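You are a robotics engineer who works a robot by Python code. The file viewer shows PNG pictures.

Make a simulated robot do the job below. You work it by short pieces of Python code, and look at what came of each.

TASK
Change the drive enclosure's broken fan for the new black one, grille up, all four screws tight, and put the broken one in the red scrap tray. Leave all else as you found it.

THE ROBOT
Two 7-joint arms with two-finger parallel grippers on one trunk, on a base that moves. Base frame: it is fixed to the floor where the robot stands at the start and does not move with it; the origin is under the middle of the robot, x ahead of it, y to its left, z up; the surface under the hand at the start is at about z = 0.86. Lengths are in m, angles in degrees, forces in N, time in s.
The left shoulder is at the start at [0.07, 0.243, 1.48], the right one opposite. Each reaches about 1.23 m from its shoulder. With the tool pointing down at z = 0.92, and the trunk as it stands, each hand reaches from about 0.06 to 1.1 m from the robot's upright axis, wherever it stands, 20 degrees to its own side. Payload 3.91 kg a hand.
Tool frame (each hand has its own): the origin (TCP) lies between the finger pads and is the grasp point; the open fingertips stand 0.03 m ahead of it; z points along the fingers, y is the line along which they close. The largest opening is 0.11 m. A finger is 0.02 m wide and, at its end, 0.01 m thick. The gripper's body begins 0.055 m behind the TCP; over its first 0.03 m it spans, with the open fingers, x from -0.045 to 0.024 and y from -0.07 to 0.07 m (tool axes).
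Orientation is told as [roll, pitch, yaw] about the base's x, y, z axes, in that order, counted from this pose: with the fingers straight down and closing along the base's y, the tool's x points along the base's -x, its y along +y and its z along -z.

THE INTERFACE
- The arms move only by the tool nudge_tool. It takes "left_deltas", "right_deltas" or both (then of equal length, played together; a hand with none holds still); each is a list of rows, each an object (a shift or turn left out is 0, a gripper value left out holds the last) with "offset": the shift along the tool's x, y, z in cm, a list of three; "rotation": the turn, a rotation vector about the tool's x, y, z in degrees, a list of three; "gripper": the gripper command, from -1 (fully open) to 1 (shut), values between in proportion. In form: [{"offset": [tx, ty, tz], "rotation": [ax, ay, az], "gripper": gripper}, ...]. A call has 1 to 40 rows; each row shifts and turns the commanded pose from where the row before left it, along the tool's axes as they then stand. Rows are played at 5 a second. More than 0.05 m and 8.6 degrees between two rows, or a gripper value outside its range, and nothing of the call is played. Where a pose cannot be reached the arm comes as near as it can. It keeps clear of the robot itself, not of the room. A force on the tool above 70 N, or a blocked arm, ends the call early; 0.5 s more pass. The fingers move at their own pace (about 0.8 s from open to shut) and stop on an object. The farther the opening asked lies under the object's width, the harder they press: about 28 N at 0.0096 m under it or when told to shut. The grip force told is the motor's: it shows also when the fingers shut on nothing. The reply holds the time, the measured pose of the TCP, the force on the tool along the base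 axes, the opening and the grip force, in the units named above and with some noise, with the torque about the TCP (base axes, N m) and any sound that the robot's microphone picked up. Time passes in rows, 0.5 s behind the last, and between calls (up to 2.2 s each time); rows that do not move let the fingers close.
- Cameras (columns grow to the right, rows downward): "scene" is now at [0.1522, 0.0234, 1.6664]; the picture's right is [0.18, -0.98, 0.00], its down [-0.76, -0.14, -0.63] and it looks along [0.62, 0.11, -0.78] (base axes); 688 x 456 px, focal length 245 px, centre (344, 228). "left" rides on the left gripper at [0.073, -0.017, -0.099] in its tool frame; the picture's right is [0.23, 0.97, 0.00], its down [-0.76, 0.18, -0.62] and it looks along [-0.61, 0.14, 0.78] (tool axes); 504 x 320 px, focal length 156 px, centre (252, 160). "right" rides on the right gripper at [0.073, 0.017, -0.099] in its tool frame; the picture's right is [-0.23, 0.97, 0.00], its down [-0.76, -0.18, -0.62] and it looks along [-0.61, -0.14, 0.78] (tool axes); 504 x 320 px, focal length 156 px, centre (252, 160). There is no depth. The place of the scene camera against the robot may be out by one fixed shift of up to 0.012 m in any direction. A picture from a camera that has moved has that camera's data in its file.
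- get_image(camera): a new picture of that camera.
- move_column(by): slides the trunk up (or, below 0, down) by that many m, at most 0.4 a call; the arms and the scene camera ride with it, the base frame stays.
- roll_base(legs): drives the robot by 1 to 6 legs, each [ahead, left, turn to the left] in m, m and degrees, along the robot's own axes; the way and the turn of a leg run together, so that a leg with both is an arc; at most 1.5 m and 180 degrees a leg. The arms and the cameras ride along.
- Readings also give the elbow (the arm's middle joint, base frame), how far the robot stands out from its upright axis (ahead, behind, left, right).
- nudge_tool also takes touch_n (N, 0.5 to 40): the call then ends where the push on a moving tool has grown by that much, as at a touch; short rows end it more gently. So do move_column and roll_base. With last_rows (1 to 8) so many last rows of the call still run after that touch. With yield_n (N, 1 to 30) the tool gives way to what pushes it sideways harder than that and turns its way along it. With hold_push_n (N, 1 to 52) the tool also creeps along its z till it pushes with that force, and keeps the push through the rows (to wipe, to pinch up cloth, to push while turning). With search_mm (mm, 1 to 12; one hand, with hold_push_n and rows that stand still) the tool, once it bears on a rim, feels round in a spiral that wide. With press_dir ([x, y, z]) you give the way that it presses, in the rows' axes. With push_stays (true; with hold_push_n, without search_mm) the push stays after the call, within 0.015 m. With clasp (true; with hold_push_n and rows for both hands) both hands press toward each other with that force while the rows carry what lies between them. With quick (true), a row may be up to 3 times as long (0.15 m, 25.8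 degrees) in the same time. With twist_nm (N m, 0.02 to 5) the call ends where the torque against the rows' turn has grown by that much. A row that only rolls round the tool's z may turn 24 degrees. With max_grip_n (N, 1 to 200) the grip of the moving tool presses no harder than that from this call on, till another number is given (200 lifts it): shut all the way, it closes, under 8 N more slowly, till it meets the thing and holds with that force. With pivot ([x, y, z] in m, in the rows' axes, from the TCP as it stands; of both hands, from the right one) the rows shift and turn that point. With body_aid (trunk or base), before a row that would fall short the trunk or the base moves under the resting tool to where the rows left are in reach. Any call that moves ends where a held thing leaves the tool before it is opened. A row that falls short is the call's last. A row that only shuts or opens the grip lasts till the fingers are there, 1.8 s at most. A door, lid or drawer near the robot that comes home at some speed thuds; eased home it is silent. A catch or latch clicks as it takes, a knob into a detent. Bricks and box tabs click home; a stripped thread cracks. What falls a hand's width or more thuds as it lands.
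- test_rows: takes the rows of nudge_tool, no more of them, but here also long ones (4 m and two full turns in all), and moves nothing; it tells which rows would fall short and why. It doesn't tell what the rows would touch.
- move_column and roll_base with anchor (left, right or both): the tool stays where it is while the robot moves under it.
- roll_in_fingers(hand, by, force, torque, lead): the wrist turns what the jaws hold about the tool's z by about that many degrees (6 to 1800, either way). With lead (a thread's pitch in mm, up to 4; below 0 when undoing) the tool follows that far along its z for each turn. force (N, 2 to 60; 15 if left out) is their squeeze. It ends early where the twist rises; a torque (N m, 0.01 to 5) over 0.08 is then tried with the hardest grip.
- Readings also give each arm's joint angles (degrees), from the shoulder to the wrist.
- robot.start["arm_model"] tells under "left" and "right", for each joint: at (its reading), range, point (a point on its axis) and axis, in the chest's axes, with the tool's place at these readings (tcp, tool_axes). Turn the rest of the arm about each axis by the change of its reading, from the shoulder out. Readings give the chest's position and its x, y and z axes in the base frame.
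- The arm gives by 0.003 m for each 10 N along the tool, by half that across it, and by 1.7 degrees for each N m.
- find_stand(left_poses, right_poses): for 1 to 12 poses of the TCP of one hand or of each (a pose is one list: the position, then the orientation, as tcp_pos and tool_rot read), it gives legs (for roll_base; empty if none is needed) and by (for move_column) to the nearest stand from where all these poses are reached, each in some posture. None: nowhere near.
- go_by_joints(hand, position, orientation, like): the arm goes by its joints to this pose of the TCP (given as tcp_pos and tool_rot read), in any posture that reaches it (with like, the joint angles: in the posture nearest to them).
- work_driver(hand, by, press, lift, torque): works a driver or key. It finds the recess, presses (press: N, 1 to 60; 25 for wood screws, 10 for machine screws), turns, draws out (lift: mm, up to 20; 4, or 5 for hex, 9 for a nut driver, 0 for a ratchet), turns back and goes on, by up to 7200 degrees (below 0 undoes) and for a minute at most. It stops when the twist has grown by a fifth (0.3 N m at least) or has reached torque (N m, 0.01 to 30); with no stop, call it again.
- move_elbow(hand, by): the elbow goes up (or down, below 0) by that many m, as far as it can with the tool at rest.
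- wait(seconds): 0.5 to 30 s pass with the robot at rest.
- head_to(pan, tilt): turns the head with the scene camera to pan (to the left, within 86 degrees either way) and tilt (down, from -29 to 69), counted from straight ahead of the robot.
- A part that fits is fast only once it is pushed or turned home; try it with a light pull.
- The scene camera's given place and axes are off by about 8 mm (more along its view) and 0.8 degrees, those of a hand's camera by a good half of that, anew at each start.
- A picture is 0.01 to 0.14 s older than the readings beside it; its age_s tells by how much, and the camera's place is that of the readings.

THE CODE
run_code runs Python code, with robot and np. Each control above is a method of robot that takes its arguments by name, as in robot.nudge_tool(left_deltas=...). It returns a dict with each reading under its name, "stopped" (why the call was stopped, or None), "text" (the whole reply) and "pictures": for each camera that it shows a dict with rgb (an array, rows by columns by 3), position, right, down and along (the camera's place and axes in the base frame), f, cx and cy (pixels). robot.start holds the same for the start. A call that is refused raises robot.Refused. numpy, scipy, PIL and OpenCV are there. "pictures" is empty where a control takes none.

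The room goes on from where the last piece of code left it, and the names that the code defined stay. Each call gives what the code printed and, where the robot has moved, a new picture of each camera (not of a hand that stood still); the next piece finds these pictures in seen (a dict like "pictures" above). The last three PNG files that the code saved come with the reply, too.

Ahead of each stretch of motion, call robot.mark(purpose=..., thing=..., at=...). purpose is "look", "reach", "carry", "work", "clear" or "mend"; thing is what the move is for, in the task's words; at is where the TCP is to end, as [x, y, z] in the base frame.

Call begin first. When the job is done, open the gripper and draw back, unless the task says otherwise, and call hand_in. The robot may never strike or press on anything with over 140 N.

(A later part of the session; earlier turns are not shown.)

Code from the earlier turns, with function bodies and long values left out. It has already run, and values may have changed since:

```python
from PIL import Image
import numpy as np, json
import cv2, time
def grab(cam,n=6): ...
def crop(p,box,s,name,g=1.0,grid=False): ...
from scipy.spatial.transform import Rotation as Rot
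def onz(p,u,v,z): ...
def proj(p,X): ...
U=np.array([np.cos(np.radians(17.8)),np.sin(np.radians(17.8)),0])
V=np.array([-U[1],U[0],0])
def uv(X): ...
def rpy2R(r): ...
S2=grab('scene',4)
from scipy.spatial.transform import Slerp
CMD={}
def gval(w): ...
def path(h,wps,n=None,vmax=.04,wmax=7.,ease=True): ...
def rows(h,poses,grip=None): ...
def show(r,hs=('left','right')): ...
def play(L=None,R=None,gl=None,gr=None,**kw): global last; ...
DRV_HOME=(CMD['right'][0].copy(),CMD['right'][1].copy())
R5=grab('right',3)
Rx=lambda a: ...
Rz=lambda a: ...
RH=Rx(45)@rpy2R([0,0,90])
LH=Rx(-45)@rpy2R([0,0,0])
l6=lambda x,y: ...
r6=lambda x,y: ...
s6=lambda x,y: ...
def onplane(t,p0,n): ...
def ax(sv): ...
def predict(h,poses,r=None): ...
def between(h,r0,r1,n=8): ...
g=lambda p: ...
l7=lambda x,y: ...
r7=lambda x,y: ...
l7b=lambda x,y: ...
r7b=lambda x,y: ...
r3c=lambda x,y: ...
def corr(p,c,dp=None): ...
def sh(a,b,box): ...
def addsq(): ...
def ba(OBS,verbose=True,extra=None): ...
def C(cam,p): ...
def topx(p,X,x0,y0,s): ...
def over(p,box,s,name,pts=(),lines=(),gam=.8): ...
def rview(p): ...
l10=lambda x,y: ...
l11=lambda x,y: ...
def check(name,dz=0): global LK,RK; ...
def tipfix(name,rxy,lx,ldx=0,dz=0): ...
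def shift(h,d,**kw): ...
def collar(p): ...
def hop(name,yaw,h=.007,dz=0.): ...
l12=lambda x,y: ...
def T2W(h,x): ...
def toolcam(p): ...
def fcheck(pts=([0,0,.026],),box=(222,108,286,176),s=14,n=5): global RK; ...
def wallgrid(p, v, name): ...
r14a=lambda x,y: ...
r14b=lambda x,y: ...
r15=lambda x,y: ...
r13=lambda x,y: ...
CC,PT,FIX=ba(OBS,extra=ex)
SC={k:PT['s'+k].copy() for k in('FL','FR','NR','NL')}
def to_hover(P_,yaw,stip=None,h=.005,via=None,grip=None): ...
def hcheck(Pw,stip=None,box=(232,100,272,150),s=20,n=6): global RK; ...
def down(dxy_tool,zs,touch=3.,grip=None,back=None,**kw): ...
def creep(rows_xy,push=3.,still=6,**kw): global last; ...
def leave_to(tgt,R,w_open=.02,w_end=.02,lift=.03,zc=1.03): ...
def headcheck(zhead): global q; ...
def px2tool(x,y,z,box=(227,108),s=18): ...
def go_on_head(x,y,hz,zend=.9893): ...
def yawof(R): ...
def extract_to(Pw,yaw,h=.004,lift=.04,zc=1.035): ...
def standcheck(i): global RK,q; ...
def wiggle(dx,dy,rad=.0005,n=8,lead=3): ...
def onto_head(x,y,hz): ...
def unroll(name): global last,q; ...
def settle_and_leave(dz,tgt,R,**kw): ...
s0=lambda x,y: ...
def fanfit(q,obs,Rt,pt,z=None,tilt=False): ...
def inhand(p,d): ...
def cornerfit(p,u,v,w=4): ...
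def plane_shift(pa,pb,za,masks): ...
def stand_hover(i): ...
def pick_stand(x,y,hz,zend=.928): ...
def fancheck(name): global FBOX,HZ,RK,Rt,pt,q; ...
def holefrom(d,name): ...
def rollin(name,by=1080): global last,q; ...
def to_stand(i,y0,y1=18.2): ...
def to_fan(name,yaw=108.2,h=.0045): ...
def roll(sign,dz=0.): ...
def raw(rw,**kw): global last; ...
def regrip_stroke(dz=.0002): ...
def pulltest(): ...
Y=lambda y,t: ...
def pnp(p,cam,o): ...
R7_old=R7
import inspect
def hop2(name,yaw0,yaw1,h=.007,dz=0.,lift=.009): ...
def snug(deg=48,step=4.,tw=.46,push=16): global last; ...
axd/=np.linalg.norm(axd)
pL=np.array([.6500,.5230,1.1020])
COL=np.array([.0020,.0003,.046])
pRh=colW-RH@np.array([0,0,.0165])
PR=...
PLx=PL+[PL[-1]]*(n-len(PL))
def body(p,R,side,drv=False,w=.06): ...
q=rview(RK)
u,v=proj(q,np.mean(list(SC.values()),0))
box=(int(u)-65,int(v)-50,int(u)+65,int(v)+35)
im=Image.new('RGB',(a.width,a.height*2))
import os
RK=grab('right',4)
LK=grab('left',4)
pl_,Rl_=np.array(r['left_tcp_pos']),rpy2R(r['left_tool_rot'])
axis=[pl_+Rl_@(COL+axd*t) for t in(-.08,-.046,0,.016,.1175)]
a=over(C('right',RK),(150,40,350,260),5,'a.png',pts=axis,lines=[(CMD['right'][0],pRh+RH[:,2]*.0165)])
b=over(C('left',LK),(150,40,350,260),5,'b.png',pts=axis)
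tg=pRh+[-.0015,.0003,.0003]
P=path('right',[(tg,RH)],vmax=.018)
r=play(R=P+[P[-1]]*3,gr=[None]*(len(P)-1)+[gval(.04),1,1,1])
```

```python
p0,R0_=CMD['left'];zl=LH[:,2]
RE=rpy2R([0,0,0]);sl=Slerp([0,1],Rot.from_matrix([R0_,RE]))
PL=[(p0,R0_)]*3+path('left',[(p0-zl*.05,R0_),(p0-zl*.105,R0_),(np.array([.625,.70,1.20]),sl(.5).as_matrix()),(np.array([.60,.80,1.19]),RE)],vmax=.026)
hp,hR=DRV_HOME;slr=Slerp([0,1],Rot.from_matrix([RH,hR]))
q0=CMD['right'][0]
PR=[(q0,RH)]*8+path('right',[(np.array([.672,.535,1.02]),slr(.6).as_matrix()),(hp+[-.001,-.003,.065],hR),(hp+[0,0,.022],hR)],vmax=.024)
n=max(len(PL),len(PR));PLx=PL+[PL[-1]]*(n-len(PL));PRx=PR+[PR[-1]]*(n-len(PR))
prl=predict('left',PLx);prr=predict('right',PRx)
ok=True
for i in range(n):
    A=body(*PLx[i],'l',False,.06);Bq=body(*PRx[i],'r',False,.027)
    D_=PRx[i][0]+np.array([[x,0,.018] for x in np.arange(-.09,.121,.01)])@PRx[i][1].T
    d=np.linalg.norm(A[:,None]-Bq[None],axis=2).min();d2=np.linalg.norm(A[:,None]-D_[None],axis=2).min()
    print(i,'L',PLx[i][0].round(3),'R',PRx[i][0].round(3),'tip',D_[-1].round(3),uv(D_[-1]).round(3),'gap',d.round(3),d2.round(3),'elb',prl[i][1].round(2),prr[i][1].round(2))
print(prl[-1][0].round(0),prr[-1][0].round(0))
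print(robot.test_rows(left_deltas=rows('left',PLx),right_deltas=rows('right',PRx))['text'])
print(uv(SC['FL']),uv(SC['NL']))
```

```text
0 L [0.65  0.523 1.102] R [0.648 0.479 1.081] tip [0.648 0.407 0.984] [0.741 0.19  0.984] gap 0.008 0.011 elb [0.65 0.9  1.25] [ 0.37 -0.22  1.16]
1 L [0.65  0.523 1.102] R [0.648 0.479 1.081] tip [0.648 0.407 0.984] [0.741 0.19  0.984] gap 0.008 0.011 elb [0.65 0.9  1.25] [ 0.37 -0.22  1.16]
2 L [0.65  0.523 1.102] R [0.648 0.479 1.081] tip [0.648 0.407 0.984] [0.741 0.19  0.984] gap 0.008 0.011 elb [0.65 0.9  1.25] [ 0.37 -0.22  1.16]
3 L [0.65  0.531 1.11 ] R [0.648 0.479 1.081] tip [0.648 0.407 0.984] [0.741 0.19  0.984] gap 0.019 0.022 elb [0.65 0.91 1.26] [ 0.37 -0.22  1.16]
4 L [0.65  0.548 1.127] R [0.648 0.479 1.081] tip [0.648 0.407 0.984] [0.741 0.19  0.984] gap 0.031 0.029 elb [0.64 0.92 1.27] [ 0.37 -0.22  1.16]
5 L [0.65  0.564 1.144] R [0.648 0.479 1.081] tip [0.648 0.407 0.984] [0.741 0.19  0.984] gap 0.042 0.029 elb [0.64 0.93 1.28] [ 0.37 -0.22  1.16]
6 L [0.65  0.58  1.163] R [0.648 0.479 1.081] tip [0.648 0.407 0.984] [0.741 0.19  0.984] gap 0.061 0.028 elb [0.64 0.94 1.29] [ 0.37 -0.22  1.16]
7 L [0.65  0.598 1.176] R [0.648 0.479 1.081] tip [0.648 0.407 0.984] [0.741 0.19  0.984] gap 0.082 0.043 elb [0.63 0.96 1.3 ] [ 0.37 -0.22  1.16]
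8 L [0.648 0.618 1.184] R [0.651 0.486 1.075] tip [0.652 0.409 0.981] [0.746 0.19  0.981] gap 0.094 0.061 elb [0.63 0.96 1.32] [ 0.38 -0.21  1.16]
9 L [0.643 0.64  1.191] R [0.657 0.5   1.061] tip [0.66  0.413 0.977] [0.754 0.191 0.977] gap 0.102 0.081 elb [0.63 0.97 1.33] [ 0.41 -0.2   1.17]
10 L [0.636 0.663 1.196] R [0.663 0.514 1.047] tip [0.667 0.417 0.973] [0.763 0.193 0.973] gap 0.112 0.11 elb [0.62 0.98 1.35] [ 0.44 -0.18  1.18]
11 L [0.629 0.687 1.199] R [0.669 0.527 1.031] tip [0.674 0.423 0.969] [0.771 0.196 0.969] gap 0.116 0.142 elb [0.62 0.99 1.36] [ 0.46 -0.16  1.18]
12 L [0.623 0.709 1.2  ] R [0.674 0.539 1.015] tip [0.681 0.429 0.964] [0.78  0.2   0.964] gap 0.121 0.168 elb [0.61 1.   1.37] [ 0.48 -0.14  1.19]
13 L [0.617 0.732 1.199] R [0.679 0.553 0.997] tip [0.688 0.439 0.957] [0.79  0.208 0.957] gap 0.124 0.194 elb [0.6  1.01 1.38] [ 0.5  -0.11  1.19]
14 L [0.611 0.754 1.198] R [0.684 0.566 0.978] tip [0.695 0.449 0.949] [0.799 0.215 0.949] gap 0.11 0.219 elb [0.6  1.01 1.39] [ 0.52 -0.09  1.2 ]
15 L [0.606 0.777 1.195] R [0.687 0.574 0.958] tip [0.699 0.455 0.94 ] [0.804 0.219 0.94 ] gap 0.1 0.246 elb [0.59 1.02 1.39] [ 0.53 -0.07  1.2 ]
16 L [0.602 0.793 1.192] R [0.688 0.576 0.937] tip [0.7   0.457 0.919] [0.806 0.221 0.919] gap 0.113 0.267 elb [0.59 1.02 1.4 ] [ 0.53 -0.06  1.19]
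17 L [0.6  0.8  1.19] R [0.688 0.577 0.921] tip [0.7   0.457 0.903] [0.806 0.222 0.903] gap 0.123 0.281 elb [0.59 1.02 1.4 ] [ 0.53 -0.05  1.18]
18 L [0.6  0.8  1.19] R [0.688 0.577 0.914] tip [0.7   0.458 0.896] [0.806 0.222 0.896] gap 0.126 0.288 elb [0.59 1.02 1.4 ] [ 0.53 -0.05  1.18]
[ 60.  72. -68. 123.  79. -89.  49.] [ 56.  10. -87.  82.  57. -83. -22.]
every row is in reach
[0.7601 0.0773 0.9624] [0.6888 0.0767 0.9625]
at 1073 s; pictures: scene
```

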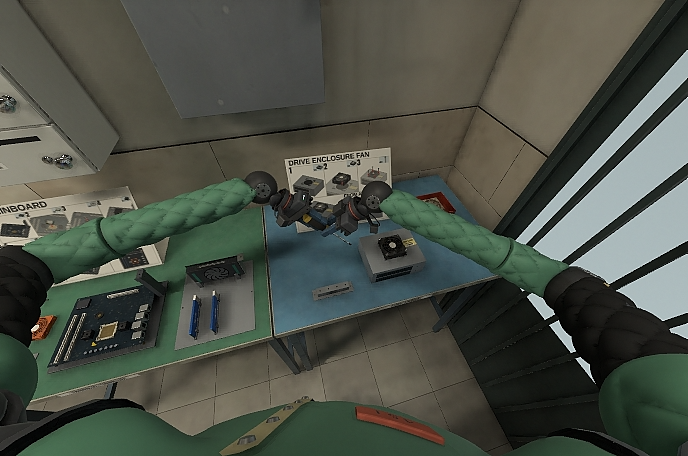

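```python
robot.mark(purpose='carry',thing='screwdriver, back to its place on the bench',at=[float(x) for x in hp])
r=play(L=PLx[1:],R=PRx[1:],gl=[gval(.065)]+[None]*(len(PLx)-2))
RK=grab('right',4)
a=crop(RK,(130,0,370,240),4,'a.png');b=crop(R5,(130,0,370,240),4,'b.png')
```

```text
t 1077.1 stopped None
left [0.5997 0.8018 1.1907] [-0.1, -0.1, 0.2] err mm [-0.3  1.8  0.7] F [-0.3, -0.8, -0.2] T [-0.01, 0.01, 0.03] w 0.0651 0.1 
   q [58.6, 72.6, -66.1, 125.2, 78.5, -89.8, 50.8] elbow uv [0.58 1.03 1.39]
right [0.6898 0.5779 0.9146] [0.1, -0.5, 95.1] err mm [1.8 0.9 0.6] F [0.1, 0.0, 0.1] T [-0.02, 0.01, -0.02] w 0.0267 27.5 
   q [56.4, 10.7, -86.7, 84.4, 57.2, -83.1, -20.4] elbow uv [ 0.53 -0.06  1.19]
  >> left joints allow a turn about the tool's z of: [220.0, -120.0]
  >> right joints allow a turn about the tool's z of: [220.0, -160.0]
at 1077 s; pictures: scene, right, left, a.png, b.png
```

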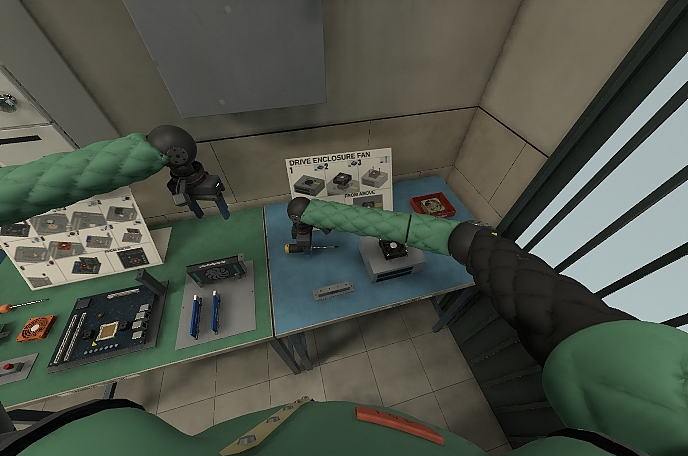

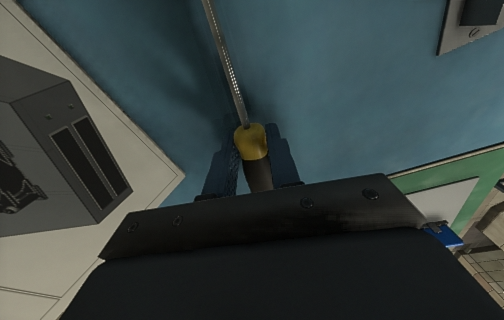

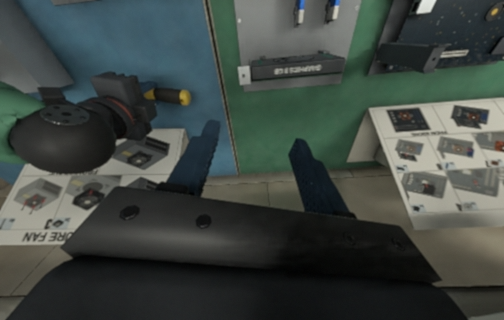

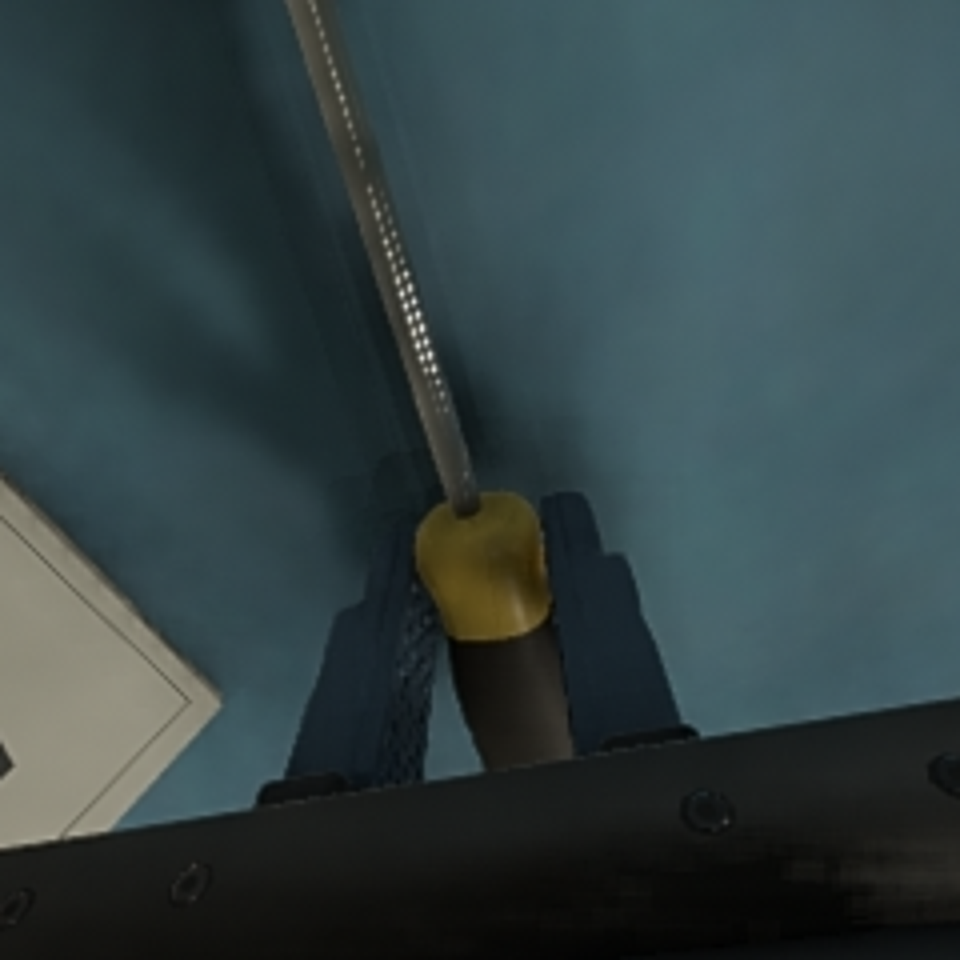

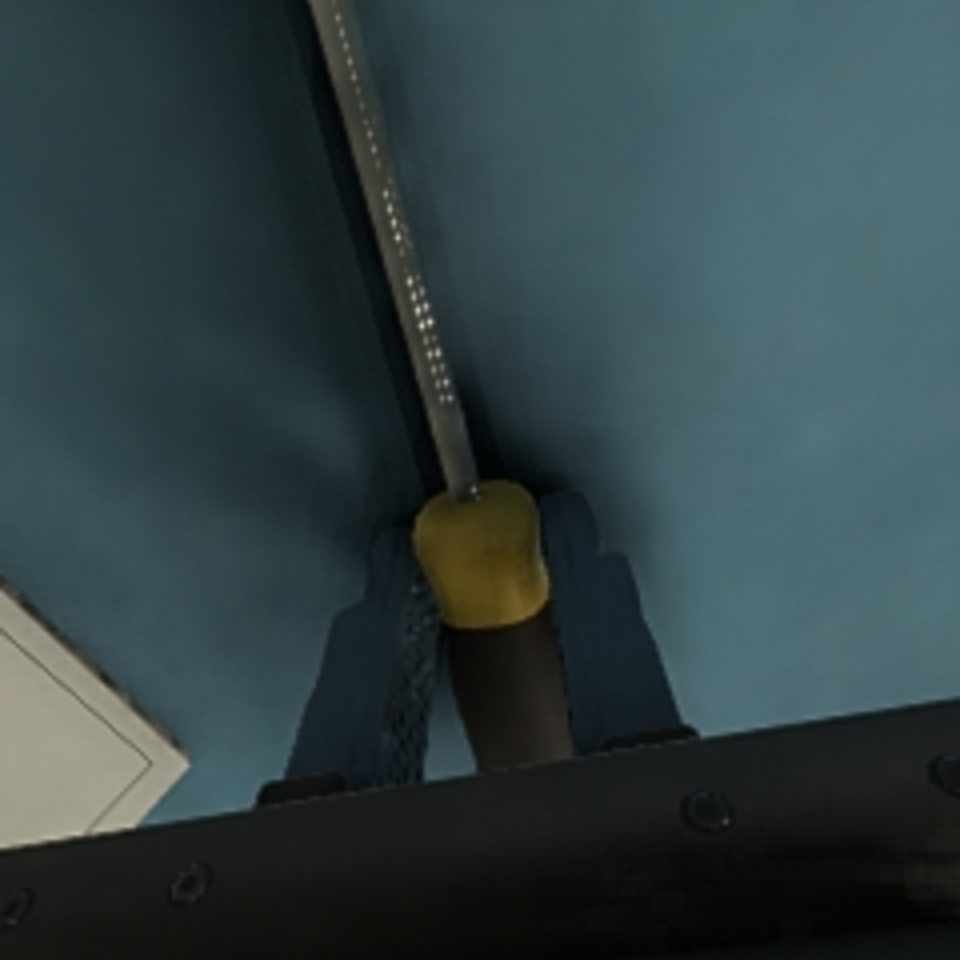

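```python
robot.mark(purpose='carry',thing='screwdriver, back to its place on the bench',at=[float(x) for x in hp])
r=down((0,0),[.908,.902,.898,.896,.8945,.893,.8915,.890,.8885,.887],touch=3.)
```

```text
t 1079.7 stopped stopped in row 10 (right hand): the force on the tool changed by as much as was asked; the commanded pose now lies on the row's line, as far along as the tool got
right [0.6888 0.5781 0.892 ] [0.2, -0.7, 95.2] err mm [0.8 1.1 5. ] F [0.5, 0.8, 0.1] T [-0.02, -0.06, -0.05] w 0.0267 28.1 
   q [55.2, 10.2, -87.1, 82.4, 56.3, -81.4, -21.4] elbow uv [ 0.52 -0.06  1.17]
  >> right joints allow a turn about the tool's z of: [220.0, -160.0]
  >> stopped in row 10 (right hand): the force on the tool changed by as much as was asked; the commanded pose now lies on the row's line, as far along as the tool got
at 1080 s; pictures: scene, right
```

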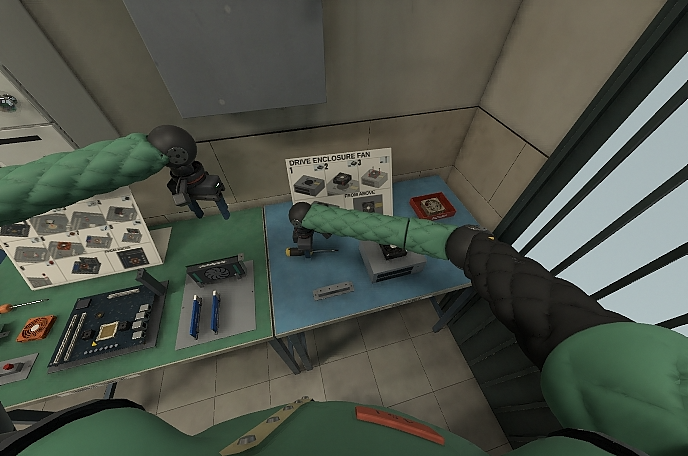

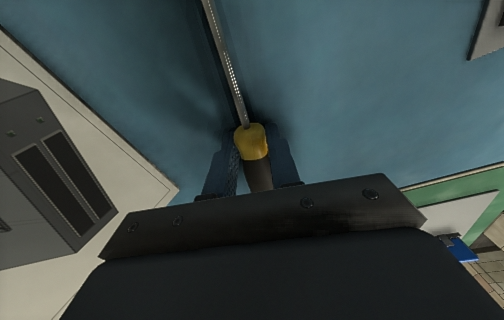

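```python
q0,Q0=CMD['right']
for e_,yw in[((.56,.44,1.13),50),((.54,.40,1.15),40),((.58,.46,1.12),45)]:
    RE=rpy2R([0,0,yw]);sl=Slerp([0,1],Rot.from_matrix([Q0,RE]))
    P=path('right',[(q0+[0,0,.05],Q0),(q0+[-.02,-.02,.14],sl(.25).as_matrix()),(np.array(e_),RE)],vmax=.03)
    pr=predict('right',P)
    print(e_,len(P),[e.round(2).tolist() for q,e in pr[::3]],pr[-1][1].round(2),pr[-1][0].round(0))
```

```text
(0.56, 0.44, 1.13) 14 [[0.53, -0.05, 1.18], [0.53, -0.07, 1.21], [0.53, -0.1, 1.22], [0.5, -0.14, 1.22], [0.46, -0.18, 1.21]] [ 0.45 -0.19  1.21] [  55.   27.  -73.  120.   63. -105.   35.]
(0.54, 0.4, 1.15) 15 [[0.53, -0.05, 1.18], [0.53, -0.07, 1.21], [0.52, -0.11, 1.21], [0.49, -0.15, 1.21], [0.45, -0.2, 1.21]] [ 0.42 -0.22  1.21] [  54.   31.  -70.  126.   64. -107.   45.]
(0.58, 0.46, 1.12) 13 [[0.53, -0.05, 1.18], [0.53, -0.07, 1.2], [0.52, -0.1, 1.21], [0.49, -0.14, 1.21], [0.46, -0.17, 1.2]] [ 0.46 -0.17  1.2 ] [  55.   24.  -72.  116.   62. -105.   39.]
at 1080 s; pictures: none, as the robot has not moved
```

```python
e_=np.array([.54,.40,1.15]);RE=rpy2R([0,0,40]);sl=Slerp([0,1],Rot.from_matrix([Q0,RE]))
P=[(q0,Q0)]*3+path('right',[(q0+[0,0,.05],Q0),(q0+[-.02,-.02,.14],sl(.25).as_matrix()),(e_,RE)],vmax=.03)
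robot.mark(purpose='clear',thing='screwdriver',at=[float(x) for x in e_])
r=play(R=P,gr=[gval(.032),gval(.06)]+[None]*(len(P)-2))
SF=grab('scene',6);RK=grab('right',6)
crop(SF,(250,130,530,340),4,'a.png');crop(RK,(60,0,460,220),3,'b.png')
```

```text
t 1084.4 stopped None
right [0.539  0.403  1.1506] [-0.4, -0.2, 39.9] err mm [-1.   3.   0.6] F [-0.6, 0.5, -0.2] T [-0.02, 0.01, 0.02] w 0.0594 0.1 
   q [62.3, 32.6, -78.4, 127.0, 68.1, -100.5, 50.1] elbow uv [ 0.44 -0.24  1.27]
  >> right joints allow a turn about the tool's z of: [130.0, -230.0]
at 1084 s; pictures: scene, right, a.png, b.png
```

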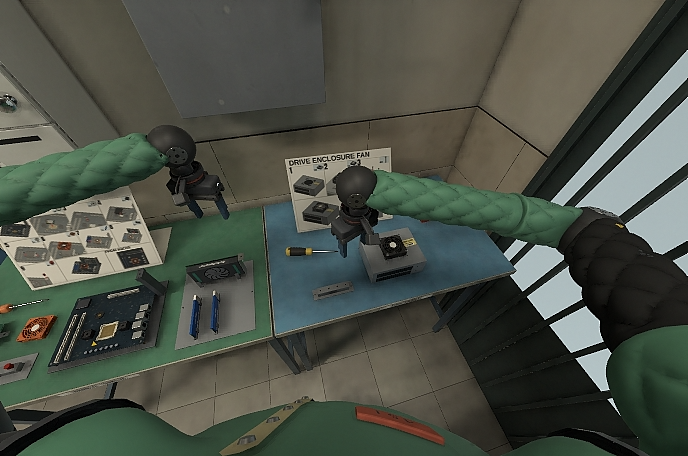

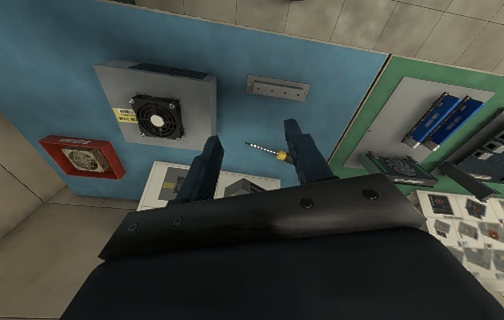

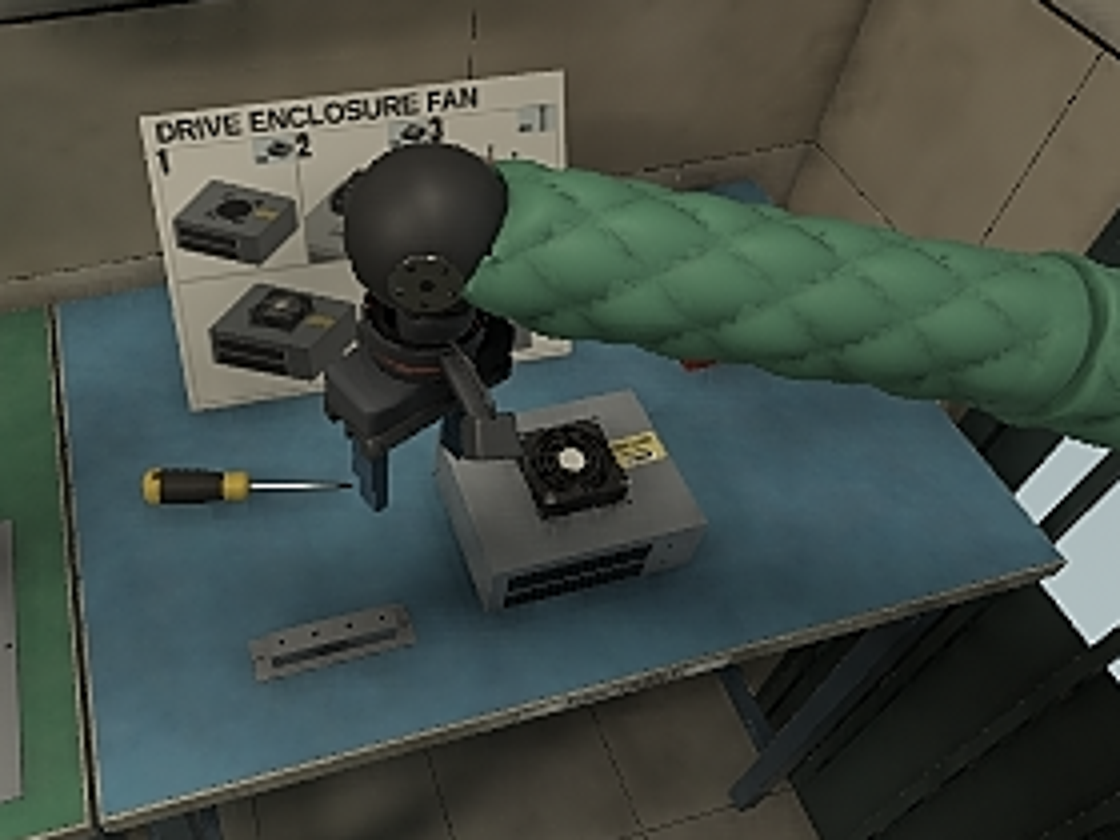

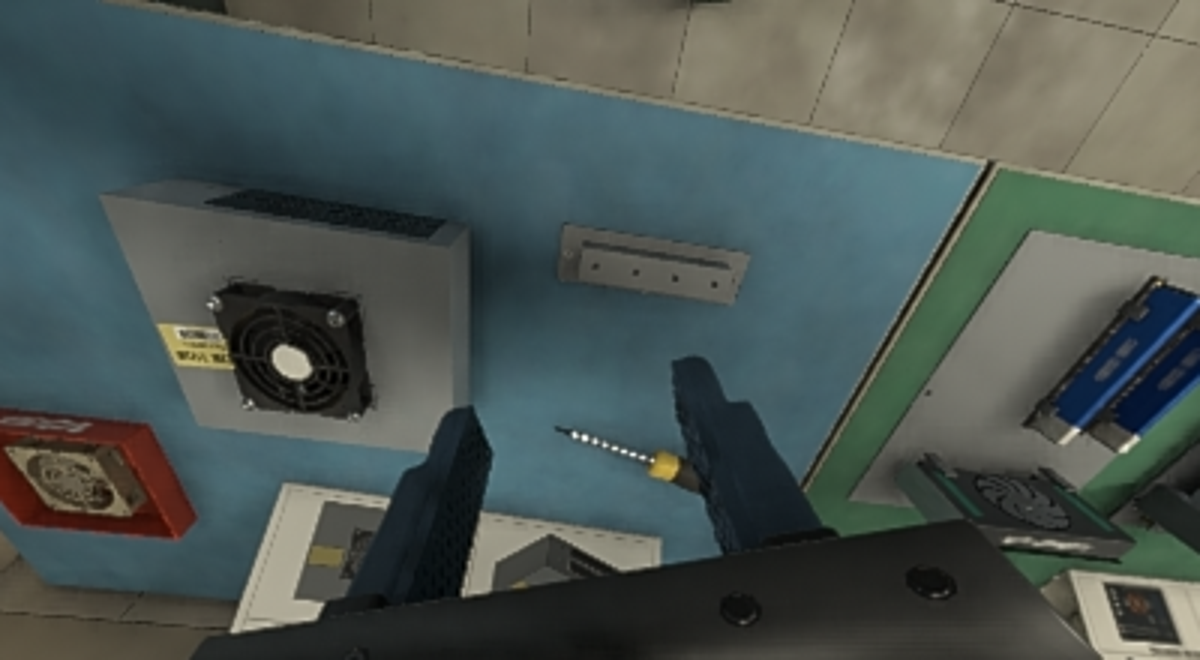

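```python
SF2=grab('scene',6)
print('change',np.abs(SF2['fl']-SF['fl'])[240:262,280:345].max())
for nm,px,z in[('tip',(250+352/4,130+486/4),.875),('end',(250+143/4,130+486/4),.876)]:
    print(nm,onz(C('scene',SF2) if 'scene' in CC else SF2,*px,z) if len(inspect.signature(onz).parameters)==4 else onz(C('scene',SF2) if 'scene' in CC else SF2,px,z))
def top(p,z=.865):
    p=C('scene',p) if 'scene' in CC else p
    us,vs=np.meshgrid(np.linspace(1.05,.4,390),np.linspace(1.3,-.5,1080),indexing='ij')
    X=us[...,None]*np.r_[U[:2],0]+vs[...,None]*np.r_[V[:2],0]+[0,0,z]-p['position']
    d=X@p['along'];mx=(p['cx']+p['f']*(X@p['right'])/d-.5).astype(np.float32);my=(p['cy']+p['f']*(X@p['down'])/d-.5).astype(np.float32)
    return cv2.remap(p['rgb'],mx,my,cv2.INTER_CUBIC)
im=np.vstack([top(S2),top(SF2)]);Image.fromarray((255*(im/255.)**.75).astype(np.uint8)).save('a.png')
crop(RK,(115,80,200,150),12,'b.png',.7)
```

```text
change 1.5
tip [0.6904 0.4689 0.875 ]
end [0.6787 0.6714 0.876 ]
at 1084 s; pictures: a.png, b.png
```

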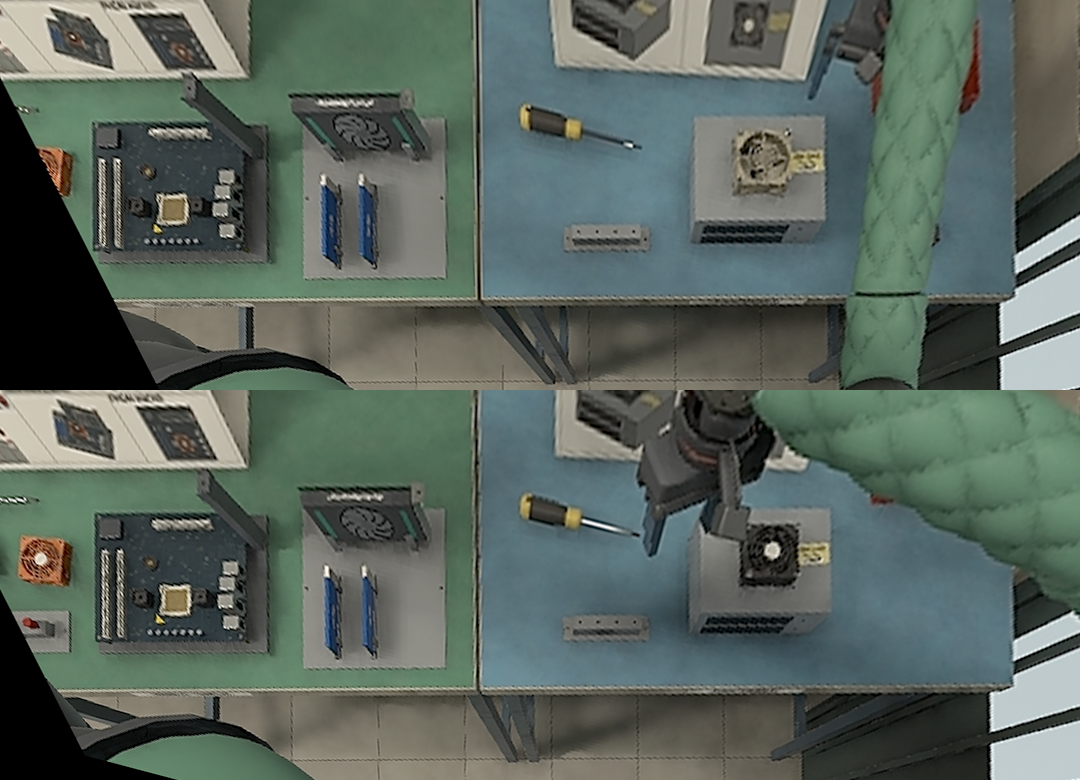

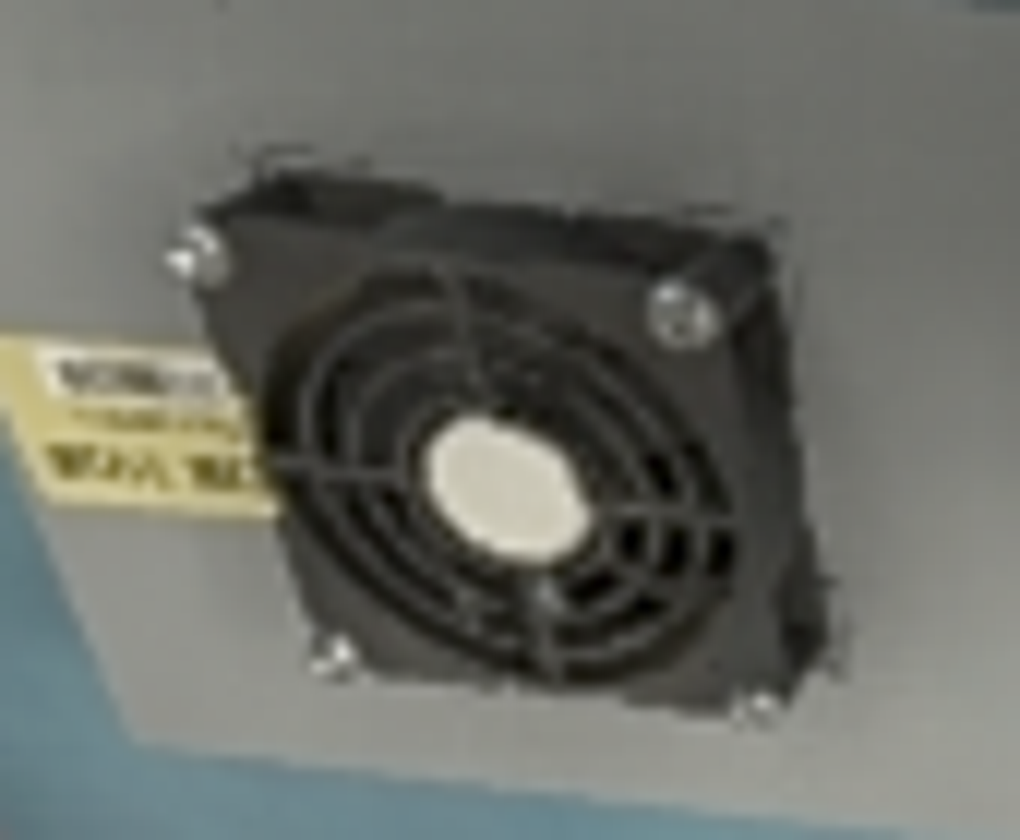

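Request:
hand_in()

```text
Handed in.
```

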